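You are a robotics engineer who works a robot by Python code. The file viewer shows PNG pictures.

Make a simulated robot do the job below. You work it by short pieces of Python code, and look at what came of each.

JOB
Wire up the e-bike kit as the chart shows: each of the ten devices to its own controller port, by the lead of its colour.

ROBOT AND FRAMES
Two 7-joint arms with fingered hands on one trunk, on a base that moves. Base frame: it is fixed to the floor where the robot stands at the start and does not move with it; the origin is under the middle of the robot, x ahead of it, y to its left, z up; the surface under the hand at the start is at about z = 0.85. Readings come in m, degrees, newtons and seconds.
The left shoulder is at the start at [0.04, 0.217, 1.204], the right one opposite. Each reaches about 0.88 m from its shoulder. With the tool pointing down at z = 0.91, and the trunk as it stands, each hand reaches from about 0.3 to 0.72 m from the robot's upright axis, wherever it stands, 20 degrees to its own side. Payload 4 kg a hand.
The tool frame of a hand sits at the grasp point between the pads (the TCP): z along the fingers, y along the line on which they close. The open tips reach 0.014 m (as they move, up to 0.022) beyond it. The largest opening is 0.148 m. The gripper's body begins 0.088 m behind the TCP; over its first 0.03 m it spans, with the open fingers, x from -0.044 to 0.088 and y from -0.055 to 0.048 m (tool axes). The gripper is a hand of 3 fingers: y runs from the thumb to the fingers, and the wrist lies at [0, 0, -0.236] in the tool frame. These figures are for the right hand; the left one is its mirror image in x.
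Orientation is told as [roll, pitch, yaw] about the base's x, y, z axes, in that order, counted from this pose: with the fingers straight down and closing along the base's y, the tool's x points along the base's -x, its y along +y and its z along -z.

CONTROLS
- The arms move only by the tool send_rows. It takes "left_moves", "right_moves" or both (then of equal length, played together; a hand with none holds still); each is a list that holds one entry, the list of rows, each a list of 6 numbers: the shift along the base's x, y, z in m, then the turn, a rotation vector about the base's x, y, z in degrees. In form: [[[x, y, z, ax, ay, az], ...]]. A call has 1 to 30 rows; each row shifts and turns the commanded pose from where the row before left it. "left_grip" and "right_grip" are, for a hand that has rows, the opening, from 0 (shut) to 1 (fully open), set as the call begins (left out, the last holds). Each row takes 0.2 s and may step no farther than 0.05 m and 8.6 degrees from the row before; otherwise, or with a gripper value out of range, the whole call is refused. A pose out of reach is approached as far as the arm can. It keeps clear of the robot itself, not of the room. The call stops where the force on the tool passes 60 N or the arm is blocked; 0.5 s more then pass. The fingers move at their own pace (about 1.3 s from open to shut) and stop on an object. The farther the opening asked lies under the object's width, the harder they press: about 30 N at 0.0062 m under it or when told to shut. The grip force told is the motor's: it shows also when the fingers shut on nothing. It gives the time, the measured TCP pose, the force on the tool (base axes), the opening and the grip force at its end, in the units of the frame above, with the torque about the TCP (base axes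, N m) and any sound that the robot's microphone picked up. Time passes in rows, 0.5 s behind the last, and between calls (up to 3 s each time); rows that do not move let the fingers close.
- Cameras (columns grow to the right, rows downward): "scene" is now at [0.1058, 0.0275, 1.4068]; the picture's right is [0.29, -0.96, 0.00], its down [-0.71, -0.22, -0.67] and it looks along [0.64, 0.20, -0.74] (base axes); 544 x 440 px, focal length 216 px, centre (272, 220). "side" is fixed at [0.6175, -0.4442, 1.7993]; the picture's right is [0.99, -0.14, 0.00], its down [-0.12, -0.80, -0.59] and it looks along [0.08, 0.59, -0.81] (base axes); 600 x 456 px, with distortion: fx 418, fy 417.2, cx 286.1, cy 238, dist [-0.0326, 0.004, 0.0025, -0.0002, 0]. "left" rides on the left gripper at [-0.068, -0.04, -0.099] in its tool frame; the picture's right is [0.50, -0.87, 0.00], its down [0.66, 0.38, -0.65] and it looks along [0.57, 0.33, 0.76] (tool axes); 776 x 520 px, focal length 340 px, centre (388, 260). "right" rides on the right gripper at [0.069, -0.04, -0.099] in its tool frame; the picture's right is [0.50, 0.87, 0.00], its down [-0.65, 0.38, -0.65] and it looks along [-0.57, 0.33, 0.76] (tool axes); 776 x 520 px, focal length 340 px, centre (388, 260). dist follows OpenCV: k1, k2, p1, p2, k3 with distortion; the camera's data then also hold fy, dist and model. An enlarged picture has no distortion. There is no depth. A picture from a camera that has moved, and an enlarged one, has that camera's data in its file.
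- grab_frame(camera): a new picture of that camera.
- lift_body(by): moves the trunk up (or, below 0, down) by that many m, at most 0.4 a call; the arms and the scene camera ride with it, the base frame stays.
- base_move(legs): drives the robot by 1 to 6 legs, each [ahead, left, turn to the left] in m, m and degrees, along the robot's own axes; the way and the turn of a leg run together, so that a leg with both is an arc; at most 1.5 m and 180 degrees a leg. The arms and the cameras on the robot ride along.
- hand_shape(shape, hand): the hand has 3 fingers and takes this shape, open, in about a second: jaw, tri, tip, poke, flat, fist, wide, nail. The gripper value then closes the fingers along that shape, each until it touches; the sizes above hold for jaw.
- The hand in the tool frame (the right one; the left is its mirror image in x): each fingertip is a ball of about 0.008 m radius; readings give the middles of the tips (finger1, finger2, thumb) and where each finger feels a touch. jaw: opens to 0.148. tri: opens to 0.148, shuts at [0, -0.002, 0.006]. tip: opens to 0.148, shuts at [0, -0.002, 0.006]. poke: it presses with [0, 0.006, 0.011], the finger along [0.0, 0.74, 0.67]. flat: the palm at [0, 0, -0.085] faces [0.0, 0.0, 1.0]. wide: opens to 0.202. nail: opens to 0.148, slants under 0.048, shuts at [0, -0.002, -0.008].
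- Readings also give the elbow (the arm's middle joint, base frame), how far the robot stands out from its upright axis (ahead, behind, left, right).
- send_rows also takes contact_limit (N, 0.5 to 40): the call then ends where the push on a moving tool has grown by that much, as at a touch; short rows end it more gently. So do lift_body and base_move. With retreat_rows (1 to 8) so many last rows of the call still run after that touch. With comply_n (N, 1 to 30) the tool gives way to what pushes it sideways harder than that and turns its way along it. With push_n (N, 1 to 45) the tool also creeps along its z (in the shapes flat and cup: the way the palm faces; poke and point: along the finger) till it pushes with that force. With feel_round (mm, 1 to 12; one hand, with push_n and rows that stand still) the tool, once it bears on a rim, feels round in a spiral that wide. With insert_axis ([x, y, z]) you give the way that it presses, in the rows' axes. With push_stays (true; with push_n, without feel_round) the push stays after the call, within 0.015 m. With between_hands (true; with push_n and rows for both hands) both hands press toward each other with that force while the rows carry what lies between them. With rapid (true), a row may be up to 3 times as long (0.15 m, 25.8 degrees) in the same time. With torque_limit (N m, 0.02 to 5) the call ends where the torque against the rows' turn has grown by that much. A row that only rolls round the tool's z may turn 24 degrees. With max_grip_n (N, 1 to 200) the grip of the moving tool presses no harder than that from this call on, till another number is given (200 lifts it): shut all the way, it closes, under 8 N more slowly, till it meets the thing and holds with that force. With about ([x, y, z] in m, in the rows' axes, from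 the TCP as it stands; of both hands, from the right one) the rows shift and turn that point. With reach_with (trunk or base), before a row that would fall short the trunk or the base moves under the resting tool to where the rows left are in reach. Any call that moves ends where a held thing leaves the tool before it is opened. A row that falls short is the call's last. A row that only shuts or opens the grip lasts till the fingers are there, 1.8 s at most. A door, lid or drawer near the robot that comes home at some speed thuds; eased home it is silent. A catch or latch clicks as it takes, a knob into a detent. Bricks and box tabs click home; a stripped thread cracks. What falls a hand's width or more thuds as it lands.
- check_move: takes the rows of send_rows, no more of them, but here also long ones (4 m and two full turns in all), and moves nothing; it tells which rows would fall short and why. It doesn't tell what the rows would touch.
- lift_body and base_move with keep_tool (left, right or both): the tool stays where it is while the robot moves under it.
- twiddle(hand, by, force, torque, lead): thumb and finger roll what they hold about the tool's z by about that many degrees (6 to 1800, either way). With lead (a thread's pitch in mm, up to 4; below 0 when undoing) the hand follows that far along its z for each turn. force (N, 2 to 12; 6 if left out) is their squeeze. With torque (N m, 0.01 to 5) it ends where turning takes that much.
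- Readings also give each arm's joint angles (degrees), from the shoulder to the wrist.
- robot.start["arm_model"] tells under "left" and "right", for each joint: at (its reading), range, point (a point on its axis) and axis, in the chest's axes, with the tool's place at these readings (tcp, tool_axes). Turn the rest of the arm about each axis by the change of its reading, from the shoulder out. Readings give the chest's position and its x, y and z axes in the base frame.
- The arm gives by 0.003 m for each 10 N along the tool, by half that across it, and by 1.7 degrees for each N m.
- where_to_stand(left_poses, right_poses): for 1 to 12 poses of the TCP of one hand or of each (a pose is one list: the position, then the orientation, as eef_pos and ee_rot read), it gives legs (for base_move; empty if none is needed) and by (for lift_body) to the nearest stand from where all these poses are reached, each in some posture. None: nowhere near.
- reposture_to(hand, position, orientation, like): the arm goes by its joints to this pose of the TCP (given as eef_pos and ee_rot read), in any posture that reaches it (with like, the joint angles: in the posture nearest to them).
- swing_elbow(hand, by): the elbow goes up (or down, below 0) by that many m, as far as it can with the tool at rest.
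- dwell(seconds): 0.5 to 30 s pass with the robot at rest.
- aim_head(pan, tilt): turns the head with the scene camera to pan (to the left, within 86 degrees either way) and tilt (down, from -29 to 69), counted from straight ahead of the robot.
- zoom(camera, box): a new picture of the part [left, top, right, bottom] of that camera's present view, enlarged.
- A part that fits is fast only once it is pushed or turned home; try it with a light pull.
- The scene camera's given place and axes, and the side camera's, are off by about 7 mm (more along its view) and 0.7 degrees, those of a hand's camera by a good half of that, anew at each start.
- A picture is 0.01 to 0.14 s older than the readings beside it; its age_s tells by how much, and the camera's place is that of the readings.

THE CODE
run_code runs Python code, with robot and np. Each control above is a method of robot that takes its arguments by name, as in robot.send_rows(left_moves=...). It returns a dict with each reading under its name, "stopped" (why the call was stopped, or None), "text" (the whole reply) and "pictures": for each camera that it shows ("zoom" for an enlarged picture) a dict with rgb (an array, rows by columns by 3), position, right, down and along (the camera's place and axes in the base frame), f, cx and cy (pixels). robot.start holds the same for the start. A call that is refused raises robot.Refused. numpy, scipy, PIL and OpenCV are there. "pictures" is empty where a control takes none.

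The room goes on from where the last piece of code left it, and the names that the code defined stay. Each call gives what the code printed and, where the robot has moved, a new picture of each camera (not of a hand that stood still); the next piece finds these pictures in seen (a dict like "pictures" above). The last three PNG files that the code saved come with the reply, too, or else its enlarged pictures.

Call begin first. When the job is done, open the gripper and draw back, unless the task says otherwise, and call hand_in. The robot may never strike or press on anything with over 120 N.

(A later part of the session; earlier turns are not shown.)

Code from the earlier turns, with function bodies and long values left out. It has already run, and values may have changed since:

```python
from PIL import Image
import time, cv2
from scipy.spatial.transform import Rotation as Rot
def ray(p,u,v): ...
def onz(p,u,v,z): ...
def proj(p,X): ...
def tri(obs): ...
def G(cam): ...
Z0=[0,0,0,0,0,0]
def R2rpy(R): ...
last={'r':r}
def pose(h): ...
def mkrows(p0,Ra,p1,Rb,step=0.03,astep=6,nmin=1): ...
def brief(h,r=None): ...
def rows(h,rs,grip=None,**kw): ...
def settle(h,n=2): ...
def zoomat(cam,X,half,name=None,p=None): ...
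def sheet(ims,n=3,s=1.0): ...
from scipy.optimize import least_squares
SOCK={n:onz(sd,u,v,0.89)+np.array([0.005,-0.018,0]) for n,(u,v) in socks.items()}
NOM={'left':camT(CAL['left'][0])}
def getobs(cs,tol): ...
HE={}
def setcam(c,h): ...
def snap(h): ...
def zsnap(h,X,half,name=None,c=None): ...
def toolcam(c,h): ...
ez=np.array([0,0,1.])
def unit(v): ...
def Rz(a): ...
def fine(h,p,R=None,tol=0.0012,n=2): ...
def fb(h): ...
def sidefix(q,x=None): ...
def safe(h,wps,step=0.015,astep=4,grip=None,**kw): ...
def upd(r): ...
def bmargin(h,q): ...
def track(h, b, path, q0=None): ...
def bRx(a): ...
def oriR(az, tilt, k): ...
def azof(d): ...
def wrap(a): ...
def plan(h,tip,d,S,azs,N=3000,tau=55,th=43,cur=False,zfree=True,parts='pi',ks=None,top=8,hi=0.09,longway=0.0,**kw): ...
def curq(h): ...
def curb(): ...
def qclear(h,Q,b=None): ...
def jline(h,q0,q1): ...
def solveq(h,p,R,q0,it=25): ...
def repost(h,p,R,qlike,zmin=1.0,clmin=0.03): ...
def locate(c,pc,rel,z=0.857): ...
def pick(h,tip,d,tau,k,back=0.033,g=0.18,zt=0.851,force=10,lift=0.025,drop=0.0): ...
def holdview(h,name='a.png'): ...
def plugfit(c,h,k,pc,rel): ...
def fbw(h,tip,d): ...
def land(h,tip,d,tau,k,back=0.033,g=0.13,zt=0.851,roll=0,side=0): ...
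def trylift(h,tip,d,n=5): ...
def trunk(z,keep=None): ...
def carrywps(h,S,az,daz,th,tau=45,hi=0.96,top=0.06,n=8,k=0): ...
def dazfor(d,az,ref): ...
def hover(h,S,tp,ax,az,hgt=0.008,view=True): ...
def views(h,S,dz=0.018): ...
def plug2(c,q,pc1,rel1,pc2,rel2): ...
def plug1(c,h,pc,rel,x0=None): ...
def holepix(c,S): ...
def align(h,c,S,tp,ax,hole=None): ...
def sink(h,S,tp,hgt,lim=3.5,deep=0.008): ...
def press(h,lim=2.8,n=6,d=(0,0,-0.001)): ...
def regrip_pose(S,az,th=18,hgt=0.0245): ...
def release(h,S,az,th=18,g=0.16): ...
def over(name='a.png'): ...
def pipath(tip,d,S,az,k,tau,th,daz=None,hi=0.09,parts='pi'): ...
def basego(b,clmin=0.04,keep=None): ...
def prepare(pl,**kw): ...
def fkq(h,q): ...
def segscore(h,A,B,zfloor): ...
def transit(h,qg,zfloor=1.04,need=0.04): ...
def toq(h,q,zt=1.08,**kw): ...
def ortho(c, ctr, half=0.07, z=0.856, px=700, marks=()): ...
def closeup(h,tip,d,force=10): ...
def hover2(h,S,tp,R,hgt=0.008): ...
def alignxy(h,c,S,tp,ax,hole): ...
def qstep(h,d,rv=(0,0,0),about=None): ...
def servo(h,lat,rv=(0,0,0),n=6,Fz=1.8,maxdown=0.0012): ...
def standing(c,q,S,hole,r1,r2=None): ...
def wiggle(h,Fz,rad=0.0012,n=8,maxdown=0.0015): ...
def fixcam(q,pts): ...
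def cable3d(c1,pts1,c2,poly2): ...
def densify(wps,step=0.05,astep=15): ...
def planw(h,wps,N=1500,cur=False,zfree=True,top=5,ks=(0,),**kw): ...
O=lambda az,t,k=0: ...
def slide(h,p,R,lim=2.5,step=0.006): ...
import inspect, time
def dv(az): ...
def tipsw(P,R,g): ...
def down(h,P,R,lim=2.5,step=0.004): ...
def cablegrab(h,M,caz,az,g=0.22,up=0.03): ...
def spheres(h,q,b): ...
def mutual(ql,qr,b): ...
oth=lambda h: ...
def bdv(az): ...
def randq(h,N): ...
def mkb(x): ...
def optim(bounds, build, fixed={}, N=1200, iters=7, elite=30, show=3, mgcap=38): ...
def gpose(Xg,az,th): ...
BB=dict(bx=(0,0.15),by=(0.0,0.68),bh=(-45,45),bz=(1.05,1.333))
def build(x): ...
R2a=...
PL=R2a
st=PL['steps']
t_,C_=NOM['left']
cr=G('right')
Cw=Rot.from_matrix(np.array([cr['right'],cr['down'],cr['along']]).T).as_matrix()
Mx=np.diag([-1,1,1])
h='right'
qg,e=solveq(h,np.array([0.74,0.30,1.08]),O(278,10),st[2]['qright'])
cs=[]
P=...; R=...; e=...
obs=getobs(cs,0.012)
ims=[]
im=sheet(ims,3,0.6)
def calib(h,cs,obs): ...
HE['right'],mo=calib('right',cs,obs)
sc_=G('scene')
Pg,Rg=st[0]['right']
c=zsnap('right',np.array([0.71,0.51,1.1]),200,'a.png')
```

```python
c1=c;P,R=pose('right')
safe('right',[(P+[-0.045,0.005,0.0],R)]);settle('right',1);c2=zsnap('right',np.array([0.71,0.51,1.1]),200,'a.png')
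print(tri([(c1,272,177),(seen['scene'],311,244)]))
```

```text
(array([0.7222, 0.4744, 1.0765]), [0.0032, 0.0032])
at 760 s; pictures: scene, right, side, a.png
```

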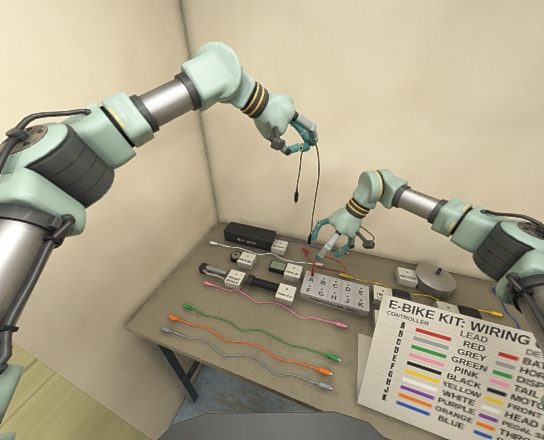

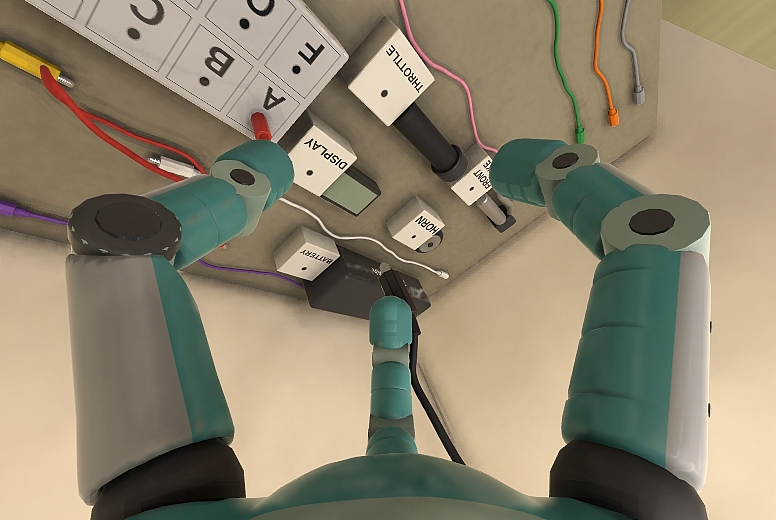

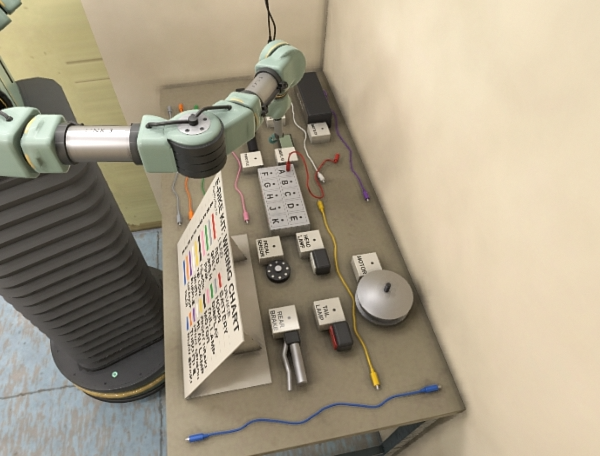

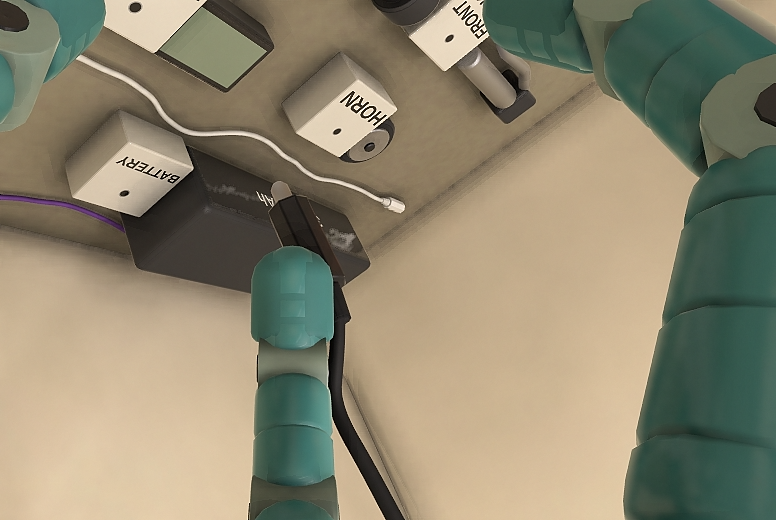

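```python
def hang(c1,p1,r1,c2,p2,r2):
    A,e1=tri([(c1,*p1),(c2,*p2)]);B,e2=tri([(c1,*r1),(c2,*r2)]);a=unit(A-B);T=A+0.00275*a
    print('tip',T,'axis',a,'len',round(np.linalg.norm(T-B),4),e1[0],e2[0]);return T,a
def grasp_pose(T,a,az,th,s=0.029):
    rv=np.cross(-ez,a);Q=Rot.from_rotvec(unit(rv)*np.arcsin(np.linalg.norm(rv))).as_matrix() if np.linalg.norm(rv)>1e-6 else np.eye(3)
    R=Q@O(az,th);return T-s*a-R[:,2]*0.006,R
T,a=hang(c1,(272,177),(358,303),c2,(280,190),(339,320))
az=291;Pg,Rg=grasp_pose(T,a,az,22);print(Pg,R2rpy(Rg))
safe('right',[(Pg+dv(az)*0.055,Rg)],step=0.01,grip=0.4);safe('right',[(Pg,Rg)],step=0.006);fine('right',Pg,Rg);brief('right')
c=holdview('right');print(proj(c,T),proj(c,T-0.048*a))
```

```text
tip [0.7213 0.4804 1.0683] axis [ 0.0136  0.0505 -0.9986] len 0.0506 0.0014 0.0007
[0.7216 0.4765 1.1027] [24.4241 -1.7664 20.9626]
right t 765.9 pos [0.7206, 0.4757, 1.1018] rot [24.4, -1.6, 21.1] F [1.0, -0.3, 0.1] gap 0.0601 gf 0.0 stop None
[324.786  175.8606] [441.7051 421.7922]
at 766 s; pictures: scene, right, side, a.png
```

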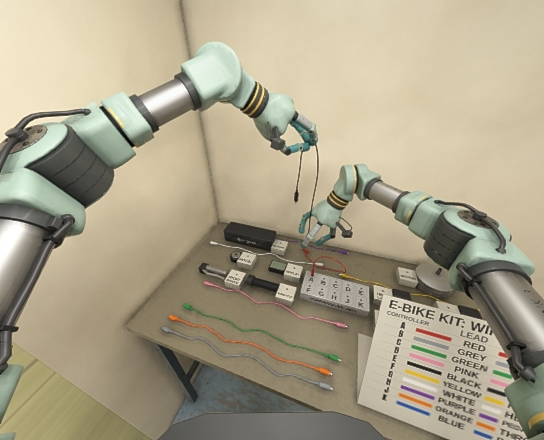

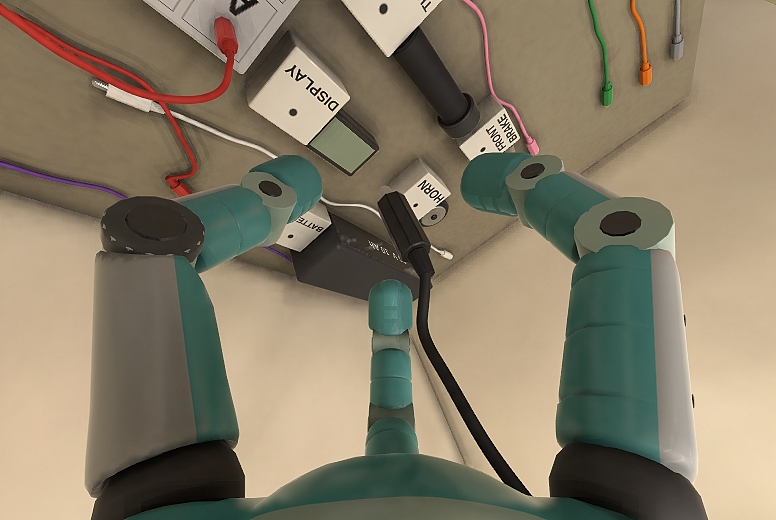

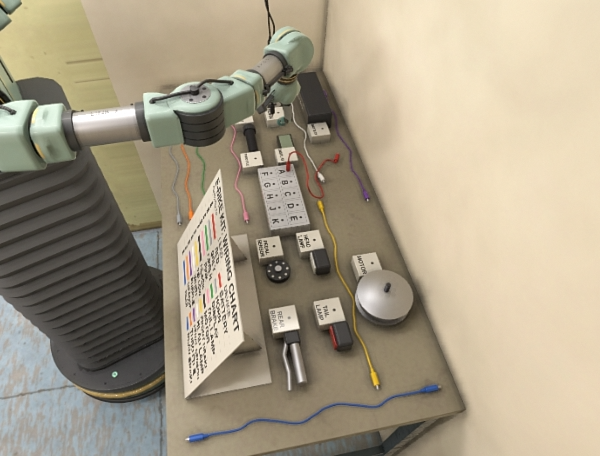

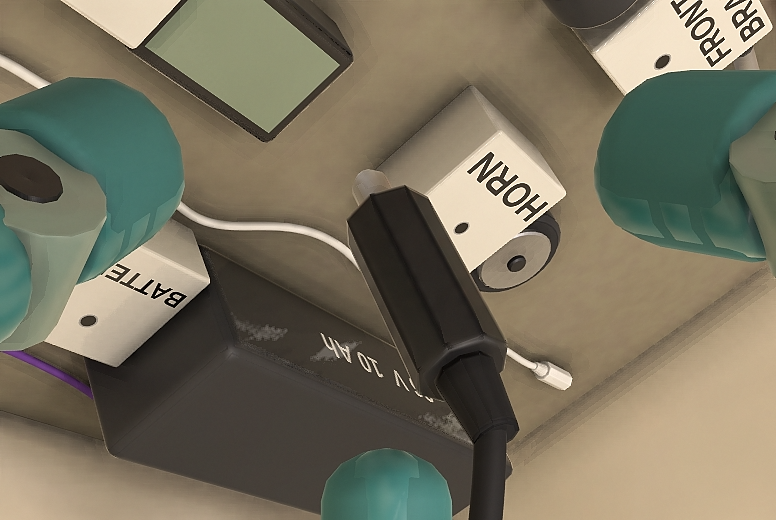

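```python
T2,a2=hang(c1,(272,177),(358,303),c,(370,187),(492,432))
T3,a3=hang(c2,(280,190),(339,320),c,(370,187),(492,432))
def hang1(c,p,r,az0=-ez):
    o,d1=ray(c,*p);_,d2=ray(c,*r)
    f=lambda s:np.r_[(np.linalg.norm(d1*s[0]-d2*s[1])-0.0455)/0.0007,(unit(d1*s[0]-d2*s[1])-az0)/0.08]
    s=least_squares(f,[0.16,0.13],x_scale=0.01).x;A=o+d1*s[0];a=unit(d1*s[0]-d2*s[1]);print('1view',A+0.00275*a,a);return A+0.00275*a,a
for cc,p,r in [(c1,(272,177),(358,303)),(c2,(280,190),(339,320)),(c,(370,187),(492,432))]: hang1(cc,p,r)
for i in range(3):
    c_=holdview('right','v%d.png'%i);upd(robot.dwell(seconds=0.6))
```

```text
tip [0.7244 0.507  1.0481] axis [ 0.0096  0.0481 -0.9988] len 0.0594 0.0006 0.0004
tip [0.7177 0.4787 1.0732] axis [ 0.0709  0.221  -0.9727] len 0.0538 0.0025 0.0022
1view [0.7203 0.4724 1.0719] [ 0.0082 -0.001  -1.    ]
1view [0.7201 0.4784 1.0712] [-0.0108  0.0047 -0.9999]
1view [0.7168 0.4836 1.0701] [-0.0091  0.0029 -1.    ]
at 768 s; pictures: scene, side, v0.png, v1.png, v2.png
```

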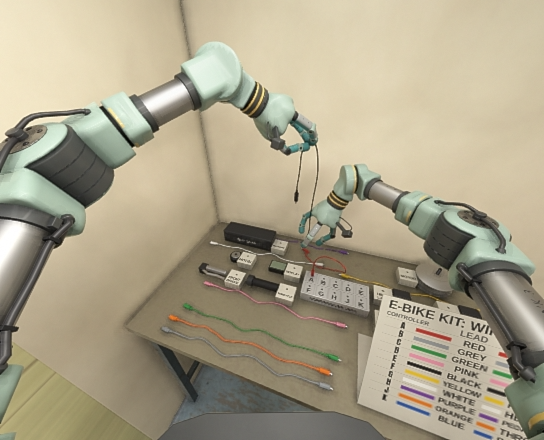

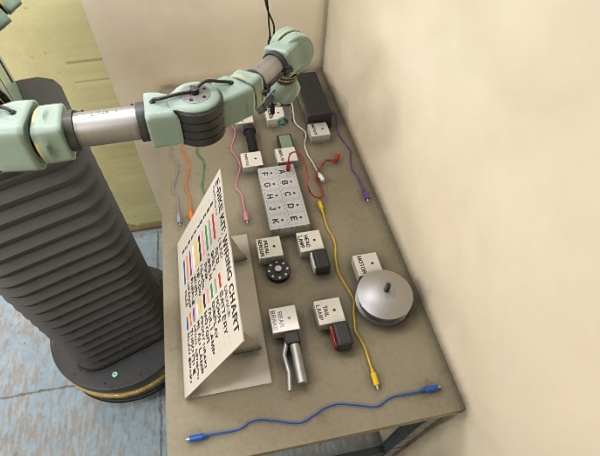

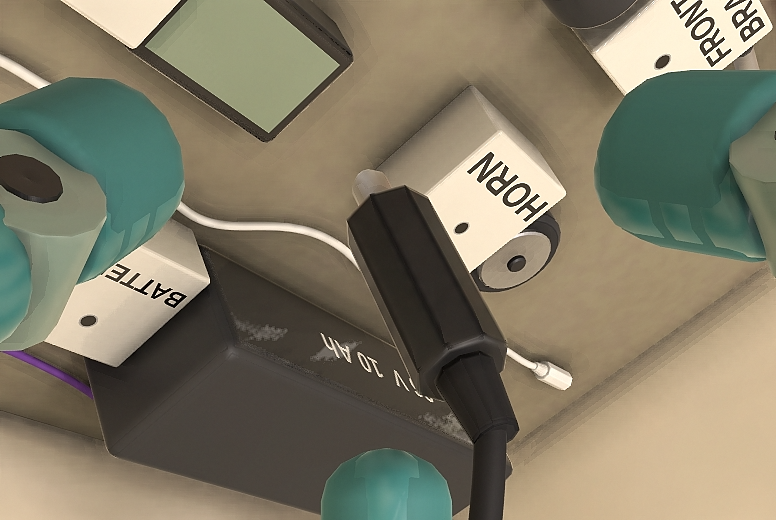

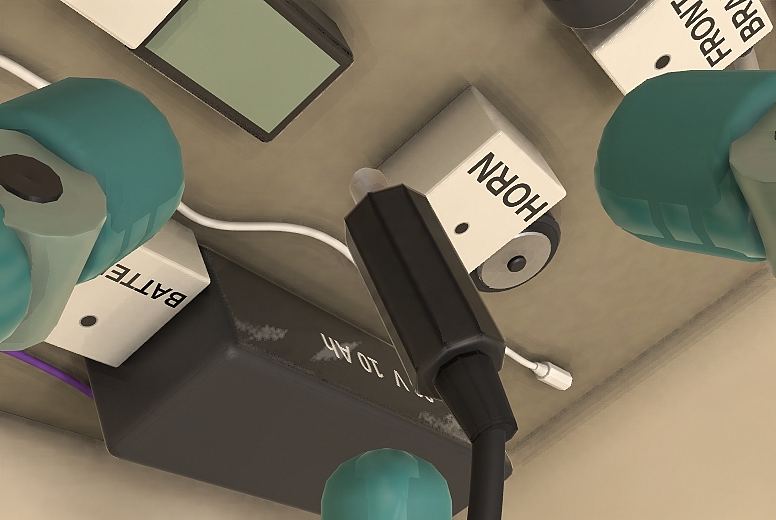

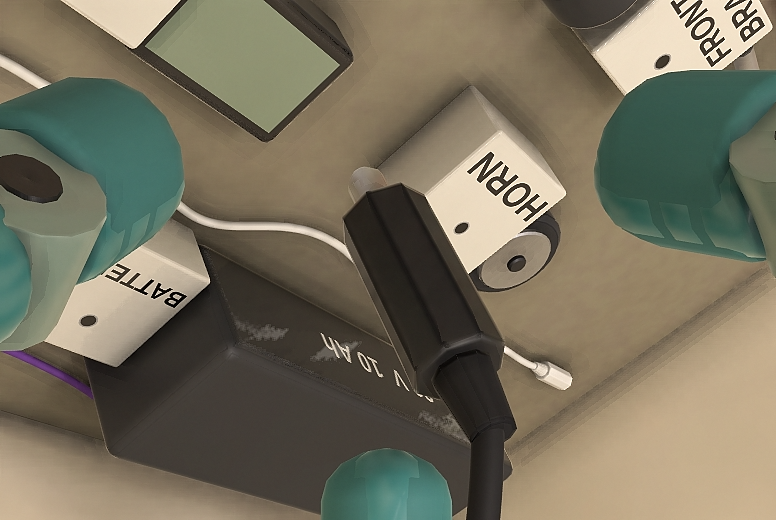

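```python
T=np.array([0.7195,0.4765,1.0712]);Pg,Rg=grasp_pose(T,-ez,291,30,s=0.028)
safe('right',[(Pg,Rg)],step=0.003,astep=2);fine('right',Pg,Rg,tol=0.0008);upd(robot.dwell(seconds=1.5))
def close3(h,force=12):
    for g in [0.26,0.2,0.16,0.13,0.1,0.06,0]: rows(h,[Z0]*2,grip=g,max_grip_n=force)
    settle(h,2);fb(h)
holdview('right','v0.png');close3('right');c=holdview('right','v1.png')
```

```text
gap 0.0147 gf 12.2 F [-0.4, -0.1, -0.2] tips [[0.0098, 0.006, 0.0039], [-0.0089, 0.0047, 0.0043], [-0.0005, -0.0131, 0.0053]] touch [[0.0058, 0.0025, 0.004], [-0.0049, 0.002, 0.0045], [-0.0004, -0.0078, 0.0046]]
at 780 s; pictures: scene, right, side, v0.png, v1.png
```

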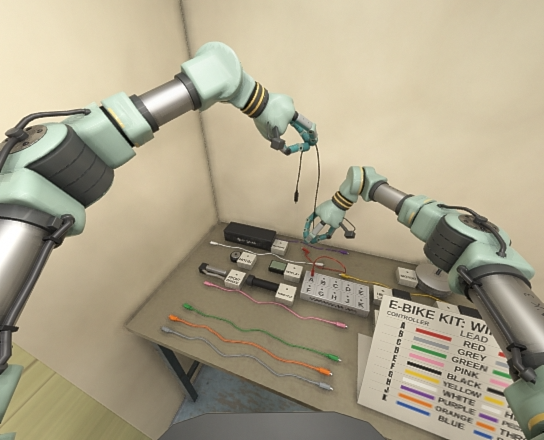

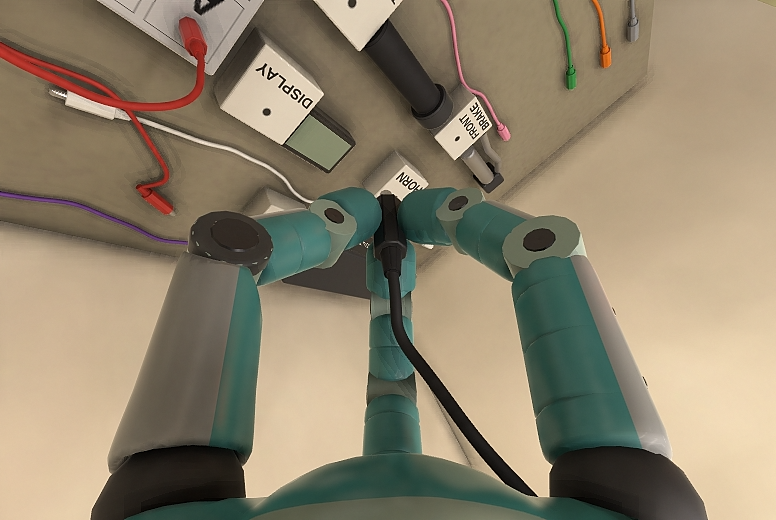

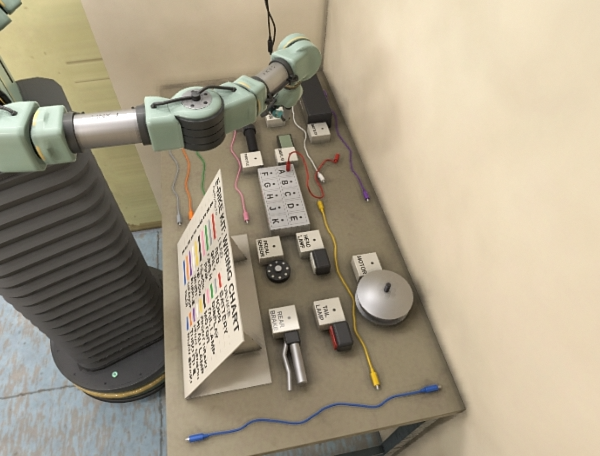

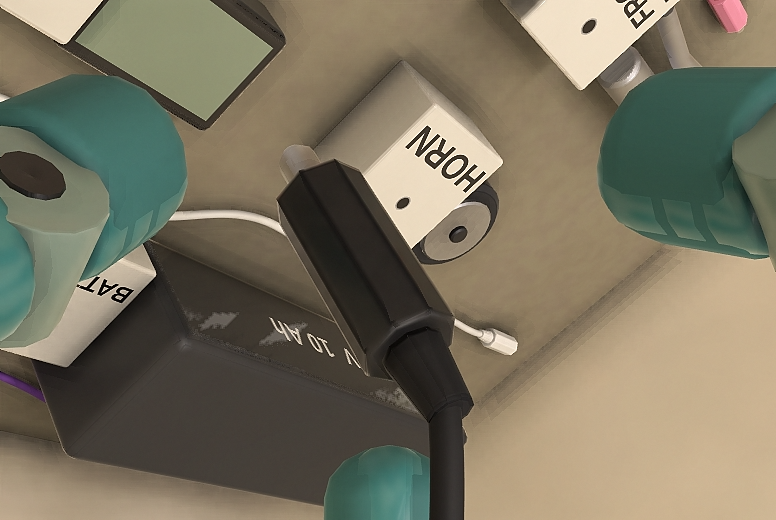

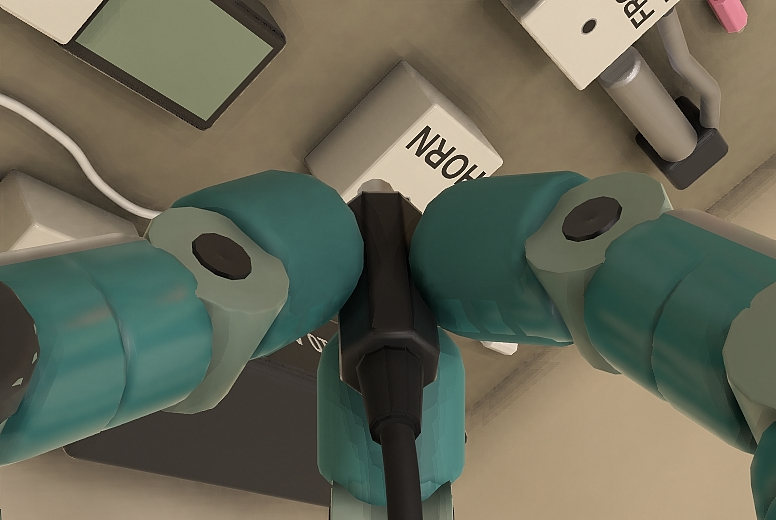

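```python
def plug3(c,h,pc,rel):
    t=toolcam(c,h);o,d1=ray(t,*pc);_,d2=ray(t,*rel)
    T=[x for x in last['r'][h+'_touch'] if x];M=np.mean(T,0) if len(T)==3 else np.array([0,-0.001,0.0045])
    def f(s):
        A=o+d1*s[0];B=o+d2*s[1];a=unit(A-B);C_=A+a*((M-A)@a);return np.r_[(np.linalg.norm(A-B)-0.0455)/0.0005,(C_-M)/0.0007]
    s=least_squares(f,[0.15,0.115],x_scale=0.01).x;A=o+d1*s[0];B=o+d2*s[1];ax=unit(A-B);tp=A+0.00275*ax
    print('tp',tp,'ax',ax,'theta',np.degrees(np.arccos(ax[2])).round(1),'grip from tip',round((tp-M)@ax,4),f(s).round(1));return tp,ax
tp,ax=plug3(c,'right',(376,192),(396,432))
rows('right',[Z0]*3,grip=0,max_grip_n=30);fb('right');c=holdview('right','v1.png')
P,R=pose('right');z=zoomat('scene',P+R@np.array([0,0,0.005]),22,'v2.png');print(proj(z,P+R@tp),proj(z,P+R@(tp-0.048*ax)))
```

```text
tp [ 0.0029 -0.0035  0.0313] ax [ 0.0853 -0.1097  0.9903] theta 8.0 grip from tip 0.0272 [-0.   0.5  0.8  0. ]
  gap 0.0154 gf 29.7 F [-0.5, -0.1, -0.7] tips [[0.01, 0.0063, 0.0037], [-0.0075, 0.0047, 0.0037], [-0.0003, -0.0118, 0.0036]] touch [[0.0073, 0.0031, 0.0036], [-0.0036, 0.0029, 0.0034], [-0.0002, -0.0081, 0.0035]]
[231.1958 304.5072] [318.4237 169.9831]
at 781 s; pictures: scene, side, v1.png, v2.png
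```

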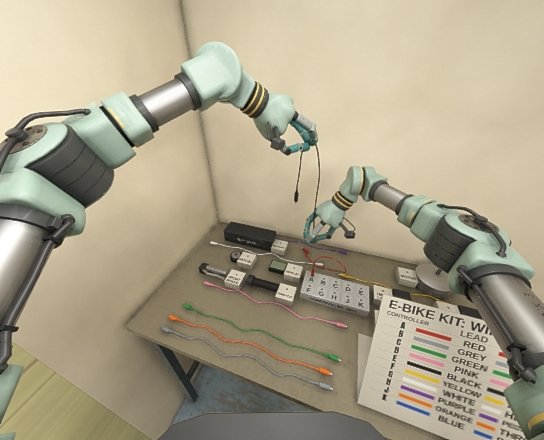

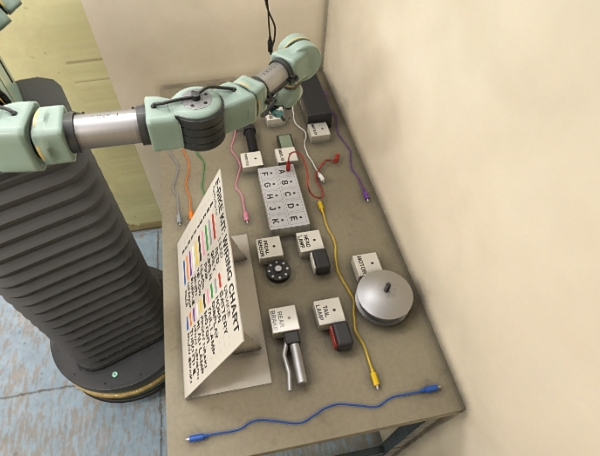

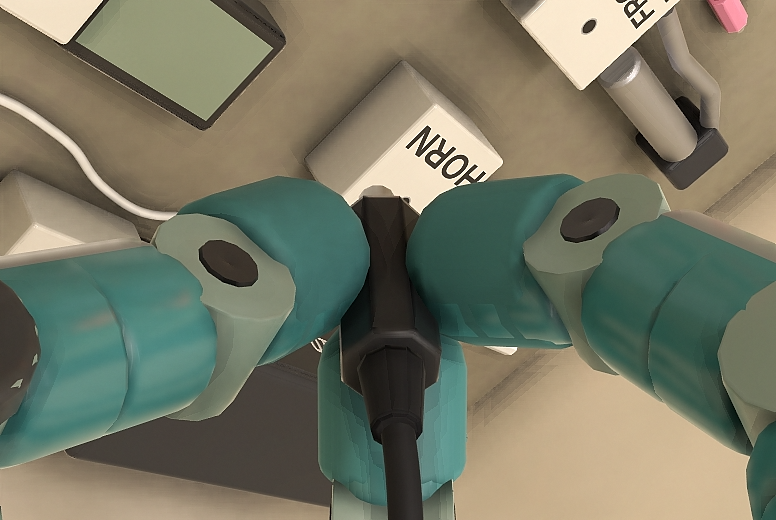

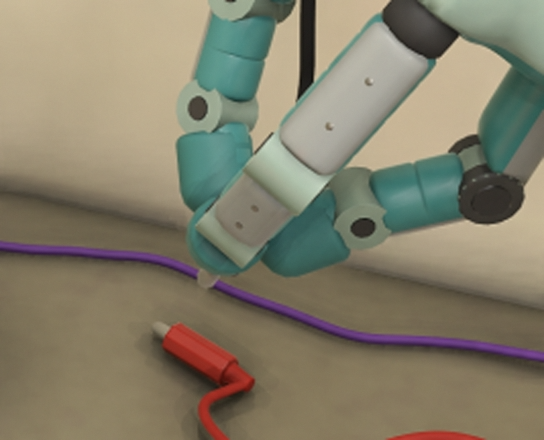

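```python
tp,ax=plug3(c,'right',(378,198),(397,432))
def both(L,Rr,step=0.012,astep=4,**kw):
    (Pl,Rl),(Pr,Rr_)=pose('left'),pose('right');rl=[];rr=[];cl_=[];cr_=[]
    for (P1,R1),(P2,R2_) in zip(L,Rr):
        P1=np.array(P1,float);P2=np.array(P2,float)
        for st_,as_,a_,b_ in [(step,astep,rl,rr),(0.05,15,cl_,cr_)]:
            n=max(len(mkrows(Pl,Rl,P1,R1,st_,as_)),len(mkrows(Pr,Rr_,P2,R2_,st_,as_)))
            a_+=mkrows(Pl,Rl,P1,R1,st_,as_,n);b_+=mkrows(Pr,Rr_,P2,R2_,st_,as_,n)
        Pl,Rl,Pr,Rr_=P1,R1,P2,R2_
    t=robot.check_move(left_moves=[cl_[:30]],right_moves=[cr_[:30]])['text']
    if 'fall short' in t: raise Exception(t)
    rl+=[Z0]*2;rr+=[Z0]*2
    for i in range(0,len(rl),30):
        r=upd(robot.send_rows(left_moves=[rl[i:i+30]],right_moves=[rr[i:i+30]],**kw))
        if r['stopped']: print('STOP',r['stopped']);break
    return r
def insR2(ax,az):
    R=O(az,0);a=R@ax;rv=np.cross(a,-ez);return Rot.from_rotvec(unit(rv)*np.arcsin(np.linalg.norm(rv))).as_matrix()@R
def pred(tg):
    q={a:curq(a) for a in ['left','right']}
    for a,(P,R) in tg.items():
        for Pi,Ri in densify([pose(a),(np.array(P,float),R)])[1:]: q[a],e=solveq(a,Pi,Ri,q[a],8)
        print(a,q[a].round(0),'e',round(e,4),'cl',qclear(a,q[a][None])[0].round(3),'mg',bmargin(a,q[a][None]).round(0))
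    print('mutual',mutual(q['left'][None],q['right'][None],curb()[None]).round(3))
S=np.array(SOCK['E']);Ri=insR2(ax,280);Pi=S+[0,0,0.01]-Ri@tp;XH=np.array([0.70,0.44,1.12]);RH=O(125,55)
pred(dict(left=(XH,RH),right=(Pi,Ri)))
both([((0.69,0.47,1.25),O(130,55)),(XH,RH)],[(Pi+[0,0.03,0.11],Ri),(Pi+[0,0,0.03],Ri)])
safe('right',[(Pi,Ri)],step=0.006);fine('right',Pi,Ri,tol=0.0007);brief('right');fb('right')
c,q=views('right',S);print('tip px',proj(c,pose('right')[0]+Ri@tp))
```

```text
tp [ 0.0027 -0.0031  0.0301] ax [ 0.0565 -0.0877  0.9945] theta 6.0 grip from tip 0.0268 [ 0. -0. -0. -0.]
left [ 67.   6. -60.  65. 102. -64. -16.] e 0.0 cl [0.101] mg [29.]
right [  76.   36.  -97.   54. -109.   78.   98.] e 0.0 cl [0.062] mg [42.]
mutual [0.11]
right t 791.7 pos [0.7643, 0.2659, 0.9316] rot [4.8, -2.8, 10.3] F [0.3, 0.2, 0.4] gap 0.0153 gf 29.7 stop None
  gap 0.0153 gf 29.7 F [0.3, 0.2, 0.4] tips [[0.01, 0.0063, 0.0037], [-0.0075, 0.0047, 0.0037], [-0.0003, -0.0118, 0.0036]] touch [[0.0055, 0.0029, 0.0038], [-0.0038, 0.0028, 0.003], [0.0002, -0.0085, 0.0034]]
hole [382.5919 191.723 ] [296.9402 223.8716]
tip px [385.2046 234.6965]
at 792 s; pictures: scene, right, left, side, a.png, b.png
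```

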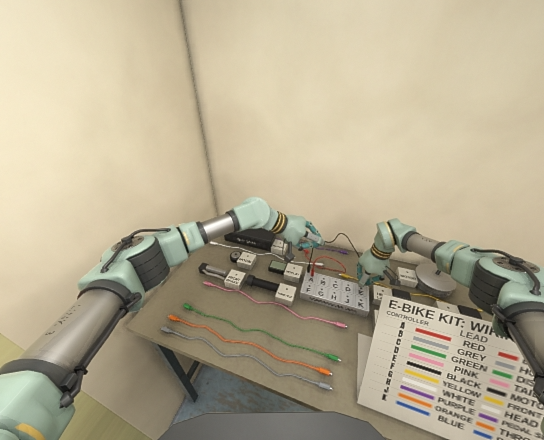

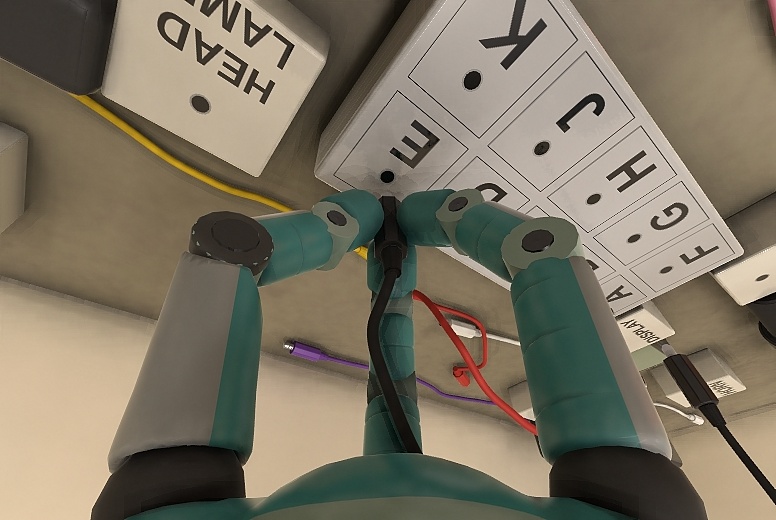

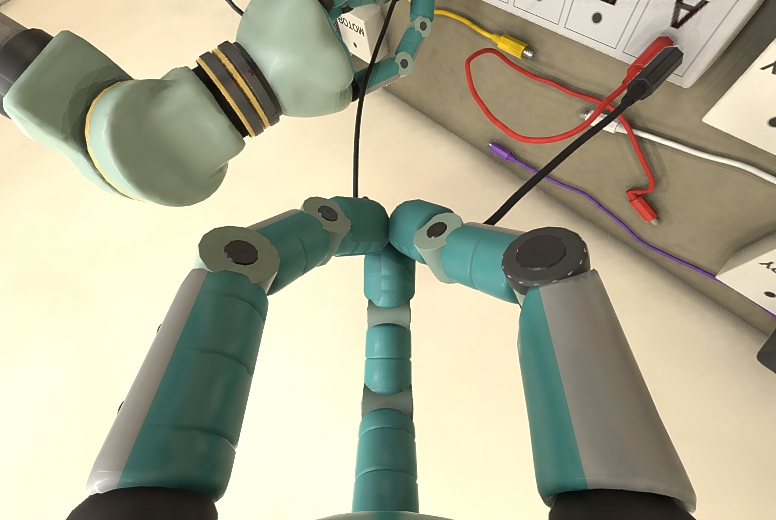

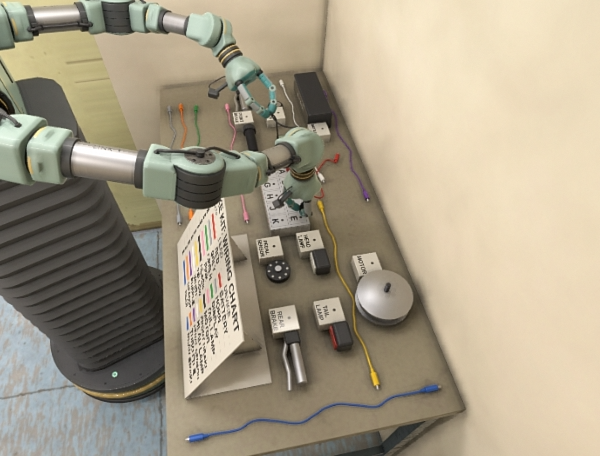

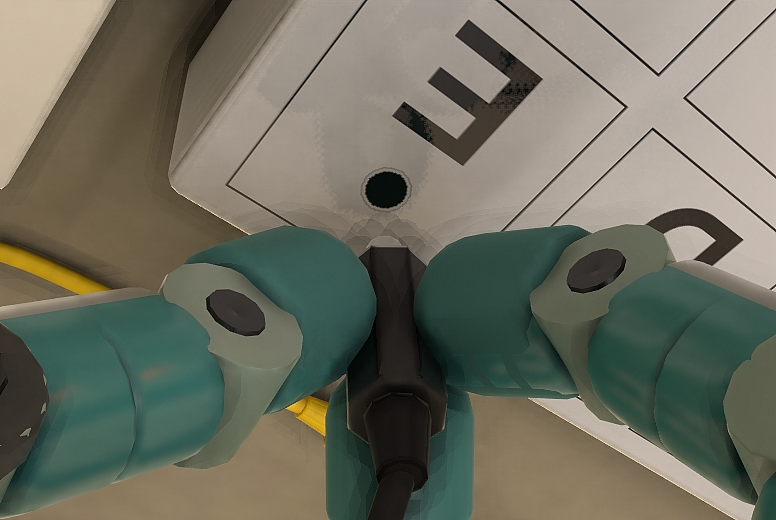

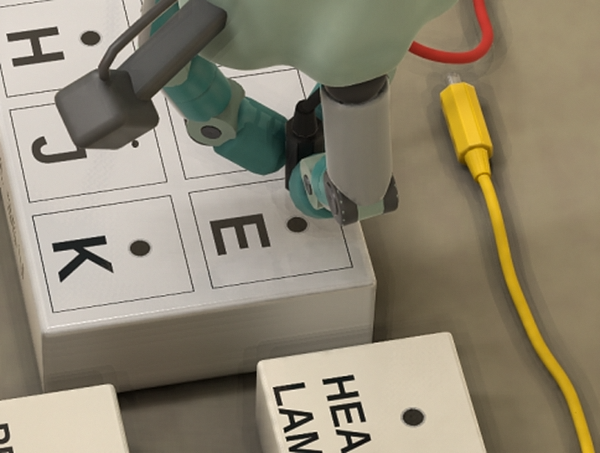

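```python
tp,ax=plug3(c,'right',(385,253),(399,477))
hg=align('right',c,S,tp,ax,(386.5,189))
sink('right',S,tp,hg,lim=3)
def seat(h,S,tp,F=15,fr=3):
    r=rows(h,[Z0]*5,push_n=F,insert_axis=[0,0,-1],feel_round=fr);P,R=pose(h)
    print([l for l in r['text'].split('\n') if not l.startswith(('left','right','chest','head','robot','trunk','stands','time'))]);print('tip rel',P+R@tp-S,r[h+'_force']);fb(h);return r
r=seat('right',S,tp);c=holdview('right','a.png')
```

```text
tp [ 0.0017 -0.0023  0.0304] ax [ 0.0342 -0.0596  0.9976] theta 3.9 grip from tip 0.0271 [0.  0.2 0.3 0. ]
hole px [386.5 189. ] vs map [-0.0007  0.0002  0.    ] tip-hole [0.003  0.0015 0.0094] tilt [-1.5  0.6  0. ]
stop stopped in row 12 (right hand): the force on the tool changed by as mu tip rel [-0.0016 -0.0006 -0.0025] F [0.91, 1.13, 0.06]
  gap 0.0153 gf 30.2 F [1.9, 2.0, -0.7] tips [[0.01, 0.0063, 0.0037], [-0.0075, 0.0047, 0.0037], [-0.0003, -0.0118, 0.0036]] touch [[0.0048, 0.0029, 0.0044], [-0.0041, 0.003, 0.003], [-0.0004, -0.008, 0.0044]]
   HEARD snap
STOP stopped in row 5 (right hand): it sank and bears again, or is held from two sides; the commanded pose is now the measured one
['the right tool went since the first touch: [0.0014, 0.0011, -0.0064]', 'heard: snap', 'stopped in row 5 (right hand): it sank and bears again, or is held from two sides; the commanded pose is now the measured one']
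tip rel [ 0.0006 -0.0005 -0.0135] [-0.4, -0.5, 3.4]
  gap 0.0155 gf 29.9 F [-0.4, -0.5, 3.4] tips [[0.01, 0.0063, 0.0037], [-0.0075, 0.0047, 0.0037], [-0.0003, -0.0118, 0.0036]] touch [[0.0046, 0.0032, 0.0037], [-0.0045, 0.0025, 0.0026], [0.0001, -0.0081, 0.0036]]
at 801 s; pictures: scene, right, side, a.png
```

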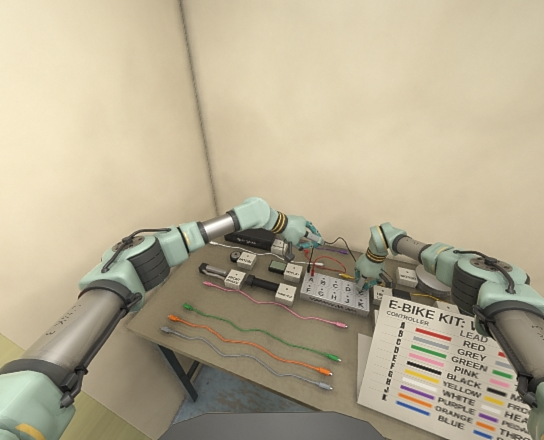

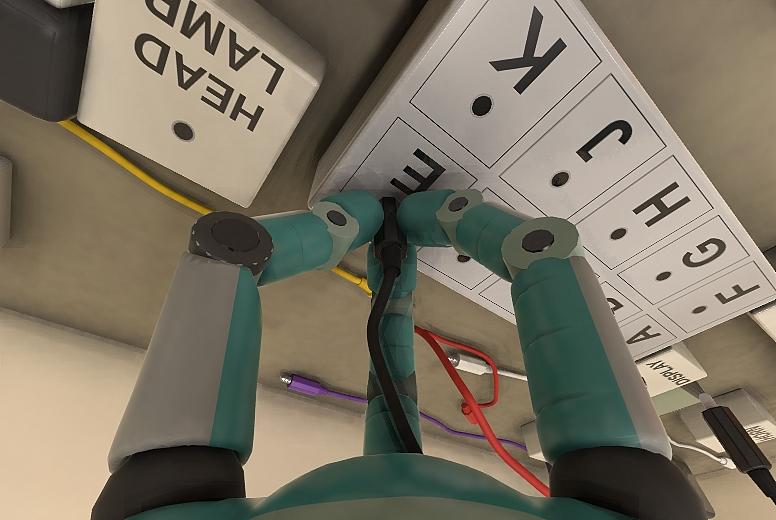

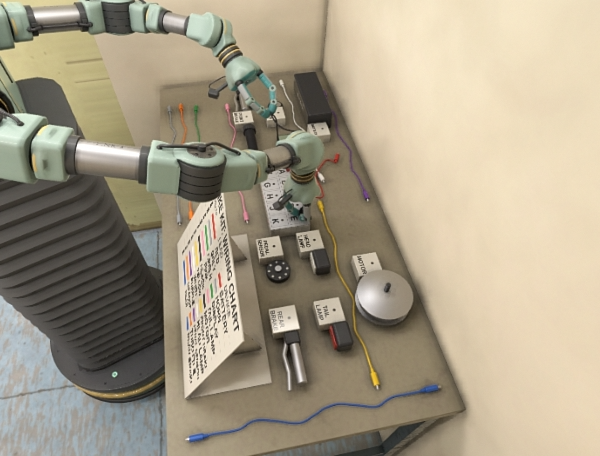

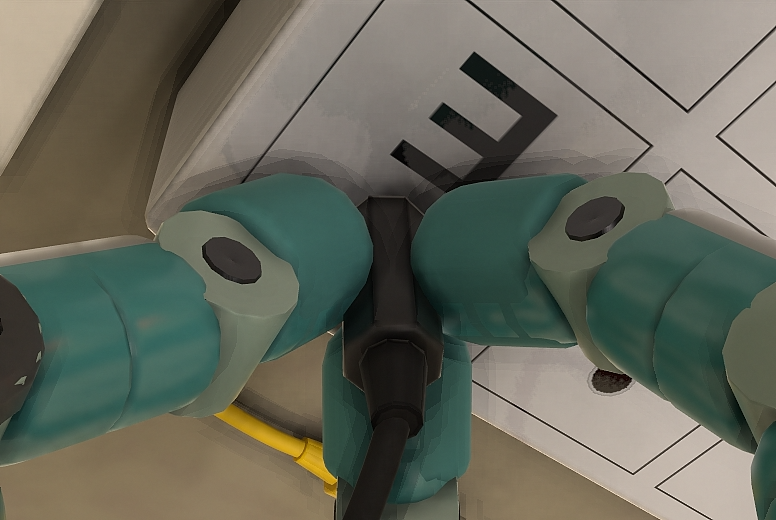

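```python
def letgo(h,az,up=0.06,back=0.05,g=0.22):
    rows(h,[Z0]*2,grip=0.14);rows(h,[Z0]*2,grip=g);P,R=pose(h)
    safe(h,[(P+[0,0,0.03],R),(P+[0,0,up]+dv(az)*back*0.3,R),(P+[0,0,up+0.03]+dv(az)*back,R)],step=0.006);brief(h)
letgo('right',280,back=0.07)
c=zsnap('right',S+[0,0,0.02],120,'a.png')
def curbx(n): return np.tile(curb(),(n,1))
def plan_grab(Gh,off,anchor,slack,bounds,cur=True,th=30,**kw):
    Hh=oth(Gh)
    def build(x):
        n=len(x['gx']);b=curbx(n) if cur else mkb(x);Xg=np.c_[x['gx'],x['gy'],x['gz']];X1=Xg-np.array(off);RH=oriR(x['haz'],x['ht'],0);Pg=gpose(Xg,x['gaz'],th)
        st=[dict(b=b,**{Hh:(X1,RH),Gh:(Pg[0]+bdv(x['gaz'])*0.08,Pg[1])}),dict(b=b,**{Gh:Pg})]
        ex=np.zeros(n) if anchor is None else -np.maximum(np.linalg.norm(X1-anchor,axis=1)-slack,0)*800
        return st,ex
    return optim(bounds if cur else dict(BB,**bounds),build,**kw)
fx=dict(left=curq('left'),right=curq('right'))
bd=dict(gx=(0.6,0.9),gy=(0.25,0.55),gz=(0.98,1.05),haz=(80,200),ht=(40,95),gaz=(200,350))
PG=plan_grab('right',(0.015,0.03,-0.17),S+[0,0,0.04],0.27,bd,fixed=fx)
def plan_ins(Gh,S,ax=(0,0,1),bounds={},cur=False,fixed={},pre=0.07,**kw):
    a=unit(ax);rv=np.cross(a,ez);Q=Rot.from_rotvec(unit(rv)*np.arcsin(np.linalg.norm(rv))).as_matrix() if np.linalg.norm(rv)>1e-6 else np.eye(3)
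    def build(x):
        n=len(x['iaz']);b=curbx(n) if cur else mkb(x);R=oriR(x['iaz'],0,0)@Q
        if cur: b[:,3]=x.get('bz',b[:,3])
        return [dict(b=b,**{Gh:(np.array(S)+[0,0,0.03+pre],R)}),dict(b=b,**{Gh:(np.array(S)+[0,0,0.016],R)})],np.zeros(n)
    bd=dict(iaz=(0,360)) if cur else dict(BB,bh=(-85,85),iaz=(0,360))
    return optim(dict(bd,**bounds),build,fixed=fixed,**kw)
PM=plan_ins('right',SOCK['motor'],iters=9);PMl=plan_ins('left',SOCK['motor'],iters=9)
```

```text
right t 809.4 pos [0.7746, 0.1977, 1.0001] rot [1.9, -1.1, 10.0] F [-0.7, 0.5, -0.1] gap 0.0323 gf 0.0 stop None
score 17.3 mg 30 cl 0.064 mu 0.014 err 0.0005 b [ 0.061  0.344 22.     1.336] {'gx': 0.63, 'gy': 0.35, 'gz': 0.98, 'haz': 125.93, 'ht': 56.95, 'gaz': 319.97}
   left [ 85.   8. -94.  94.  77. -34.  28.] [ 85.   8. -94.  94.  77. -34.  28.]
   right [ 78.  33. -96.  42. -91. 103.  34.] [ 76.  38. -92.  67. -93.  92.  57.]
score 27.9 mg 36 cl 0.030 mu 1.000 err 0.0000 b [ 0.086  0.061 80.926  1.179] {'bx': 0.0, 'by': 0.06, 'bh': 80.93, 'bz': 1.18, 'iaz': 355.23}
   right [  8. 110. -55.  48. -68.  87.  -0.] [ 11. 102. -60.  48. -67.  78.   4.]
score 27.7 mg 33 cl 0.030 mu 1.000 err 0.0000 b [  0.086   0.061 -76.605   1.178] {'bx': 0.0, 'by': 0.06, 'bh': -76.61, 'bz': 1.18, 'iaz': 42.15}
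   left [  7. 108. -53.  45. -71.  89.  31.] [ 11. 100. -58.  45. -70.  80.  36.]
at 809 s; pictures: scene, right, side, a.png
```

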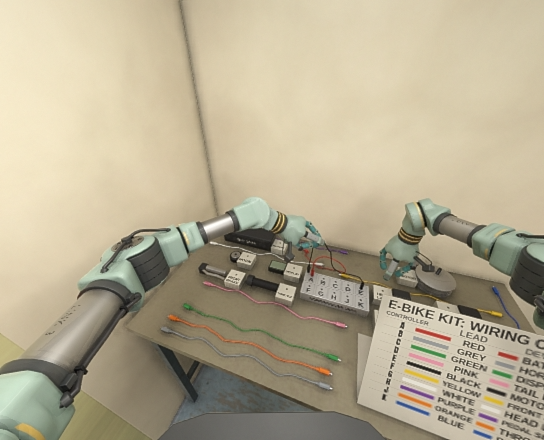

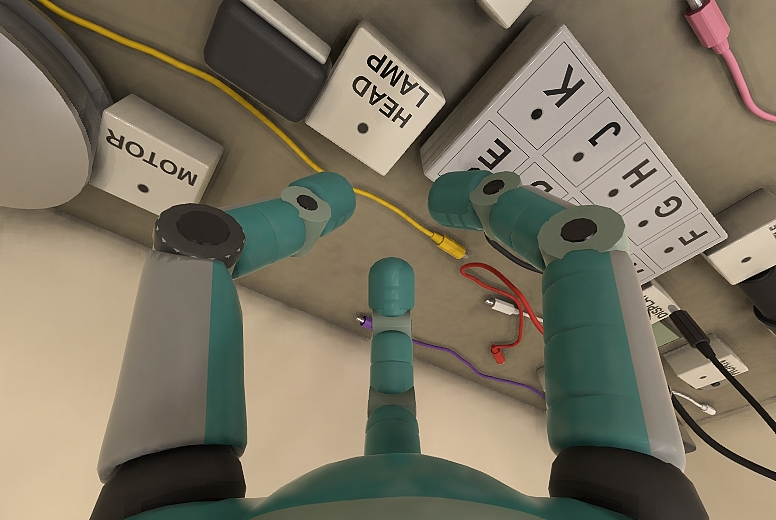

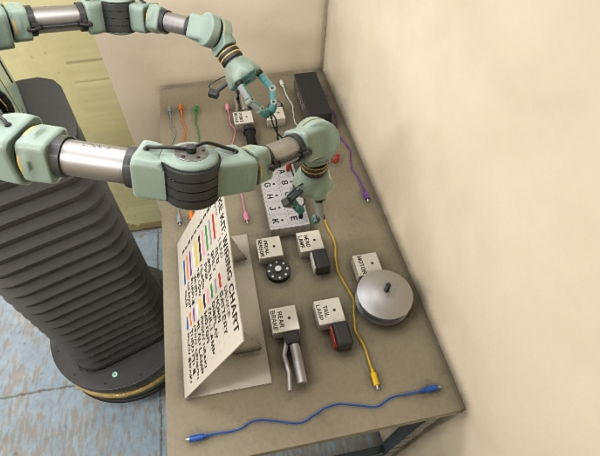

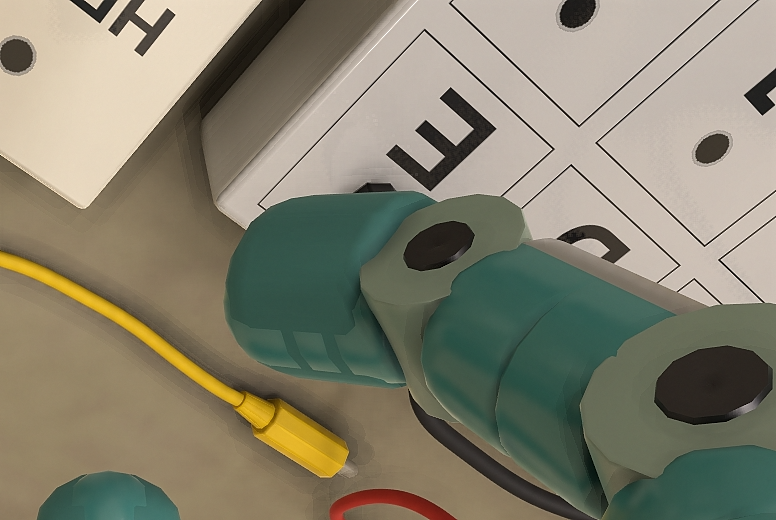

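```python
bd=dict(gx=(0.62,0.9),gy=(0.25,0.55),gz=(0.97,1.05),haz=(80,200),ht=(40,95),gaz=(200,350))
PG=plan_grab('right',(0.015,0.03,-0.17),S+[0,0,0.04],0.28,bd,fixed=fx,th=36,iters=9)
print(PG['steps'][0]['left'][0],PG['steps'][1]['right'][0])
```

```text
score 24.4 mg 31 cl 0.055 mu 0.025 err 0.0007 b [ 0.061  0.344 22.     1.336] {'gx': 0.62, 'gy': 0.35, 'gz': 0.98, 'haz': 126.78, 'ht': 52.77, 'gaz': 317.1}
   left [ 88.   8. -95.  96.  79. -39.  33.] [ 88.   8. -95.  96.  79. -39.  33.]
   right [ 76.  36. -94.  43. -88. 104.  33.] [ 73.  40. -90.  67. -88.  92.  57.]
[0.605  0.3244 1.1536] [0.6226 0.352  0.9885]
at 809 s; pictures: none, as the robot has not moved
```

```python
src=inspect.getsource(optim)
src=src.replace("        sc=np.minimum.reduce","        sc=np.minimum.reduce",1).replace("            if q['left'] is not None and","            for a,A_,B_,r_ in s.get('segs',[]):\n                Y,rr=spheres(a,q[a],b);cl=np.minimum(cl,(segd(Y,A_,B_)-rr-r_).min(1))\n            if q['left'] is not None and")
exec(src);OPTSRC=src
def segd(Y,A,B):
    A=np.broadcast_to(A,(len(Y),3))[:,None];B=np.broadcast_to(B,(len(Y),3))[:,None];v=B-A
    t=np.clip(((Y-A)*v).sum(-1)/np.maximum((v*v).sum(-1),1e-9),0,1);return np.linalg.norm(Y-A-t[...,None]*v,axis=-1)
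SEATED=['A','E']
def seatsegs(a,r=-0.005,top=0.07,skip=()): return [(a,np.array(SOCK[n]),np.array(SOCK[n])+[0,0,top],r) for n in SEATED if n not in skip]
def plan_grab(Gh,off,anchor,slack,bounds,cur=True,th=30,**kw):
    Hh=oth(Gh)
    def build(x):
        n=len(x['gx']);b=curbx(n) if cur else mkb(x);Xg=np.c_[x['gx'],x['gy'],x['gz']];X1=Xg-np.array(off);RH=oriR(x['haz'],x['ht'],0);Pg=gpose(Xg,x['gaz'],th)
        sg=seatsegs(Gh)+seatsegs(Hh)
        if anchor is not None:
            mid=(X1+anchor)/2-[0,0,0.02];sg+=[(Gh,X1,mid,-0.01),(Gh,mid,anchor,-0.01)]
        st=[dict(b=b,segs=sg,**{Hh:(X1,RH),Gh:(Pg[0]+bdv(x['gaz'])*0.07,Pg[1])}),dict(b=b,segs=sg,**{Gh:Pg})]
        ex=np.zeros(n) if anchor is None else -np.maximum(np.linalg.norm(X1-anchor,axis=1)-slack,0)*800
        for s_ in SEATED: ex-=np.maximum(0.05-segd(Xg[:,None]-[0,0,0.03],np.array(SOCK[s_]),np.array(SOCK[s_])+[0,0,0.07])[:,0],0)*500
        return st,ex
    return optim(bounds if cur else dict(BB,**bounds),build,**kw)
bd=dict(gx=(0.62,0.92),gy=(0.05,0.55),gz=(0.95,1.05),haz=(60,220),ht=(40,95),gaz=(150,400))
PG=plan_grab('right',(0.015,0.03,-0.17),S+[0,0,0.04],0.28,bd,fixed=fx,th=36,iters=9)
PG2=plan_grab('right',(0.015,0.03,-0.17),S+[0,0,0.04],0.28,dict(bd,bh=(-30,50)),cur=False,th=36,iters=10)
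```

```text
score 11.6 mg 10 cl 0.014 mu 0.012 err 0.0000 b [ 0.061  0.344 22.     1.336] {'gx': 0.69, 'gy': 0.21, 'gz': 0.98, 'haz': 122.76, 'ht': 68.54, 'gaz': 295.35}
   left [ 77. -13. -90.  66.  82. -22.   6.] [ 77. -13. -90.  66.  82. -22.   6.]
   right [ 72.  50. -90.  37. -84. 103.  35.] [ 70.  54. -86.  59. -83.  90.  56.]
score 19.7 mg 36 cl 0.049 mu 0.017 err 0.0000 b [  0.056   0.63  -25.978   1.286] {'bx': 0.01, 'by': 0.63, 'bh': -25.98, 'bz': 1.29, 'gx': 0.62, 'gy': 0.39, 'gz': 0.95, 'haz': 60.0, 'ht': 61.59, 'gaz': 180.23}
   left [  62.   13.  -30.   61.  128. -107.  -27.] [  62.   13.  -30.   61.  128. -107.  -27.]
   right [ 61.  22. -78. 108.  63. -92.  84.] [ 64.  14. -77.  90.  63. -84.  72.]
at 809 s; pictures: none, as the robot has not moved
```

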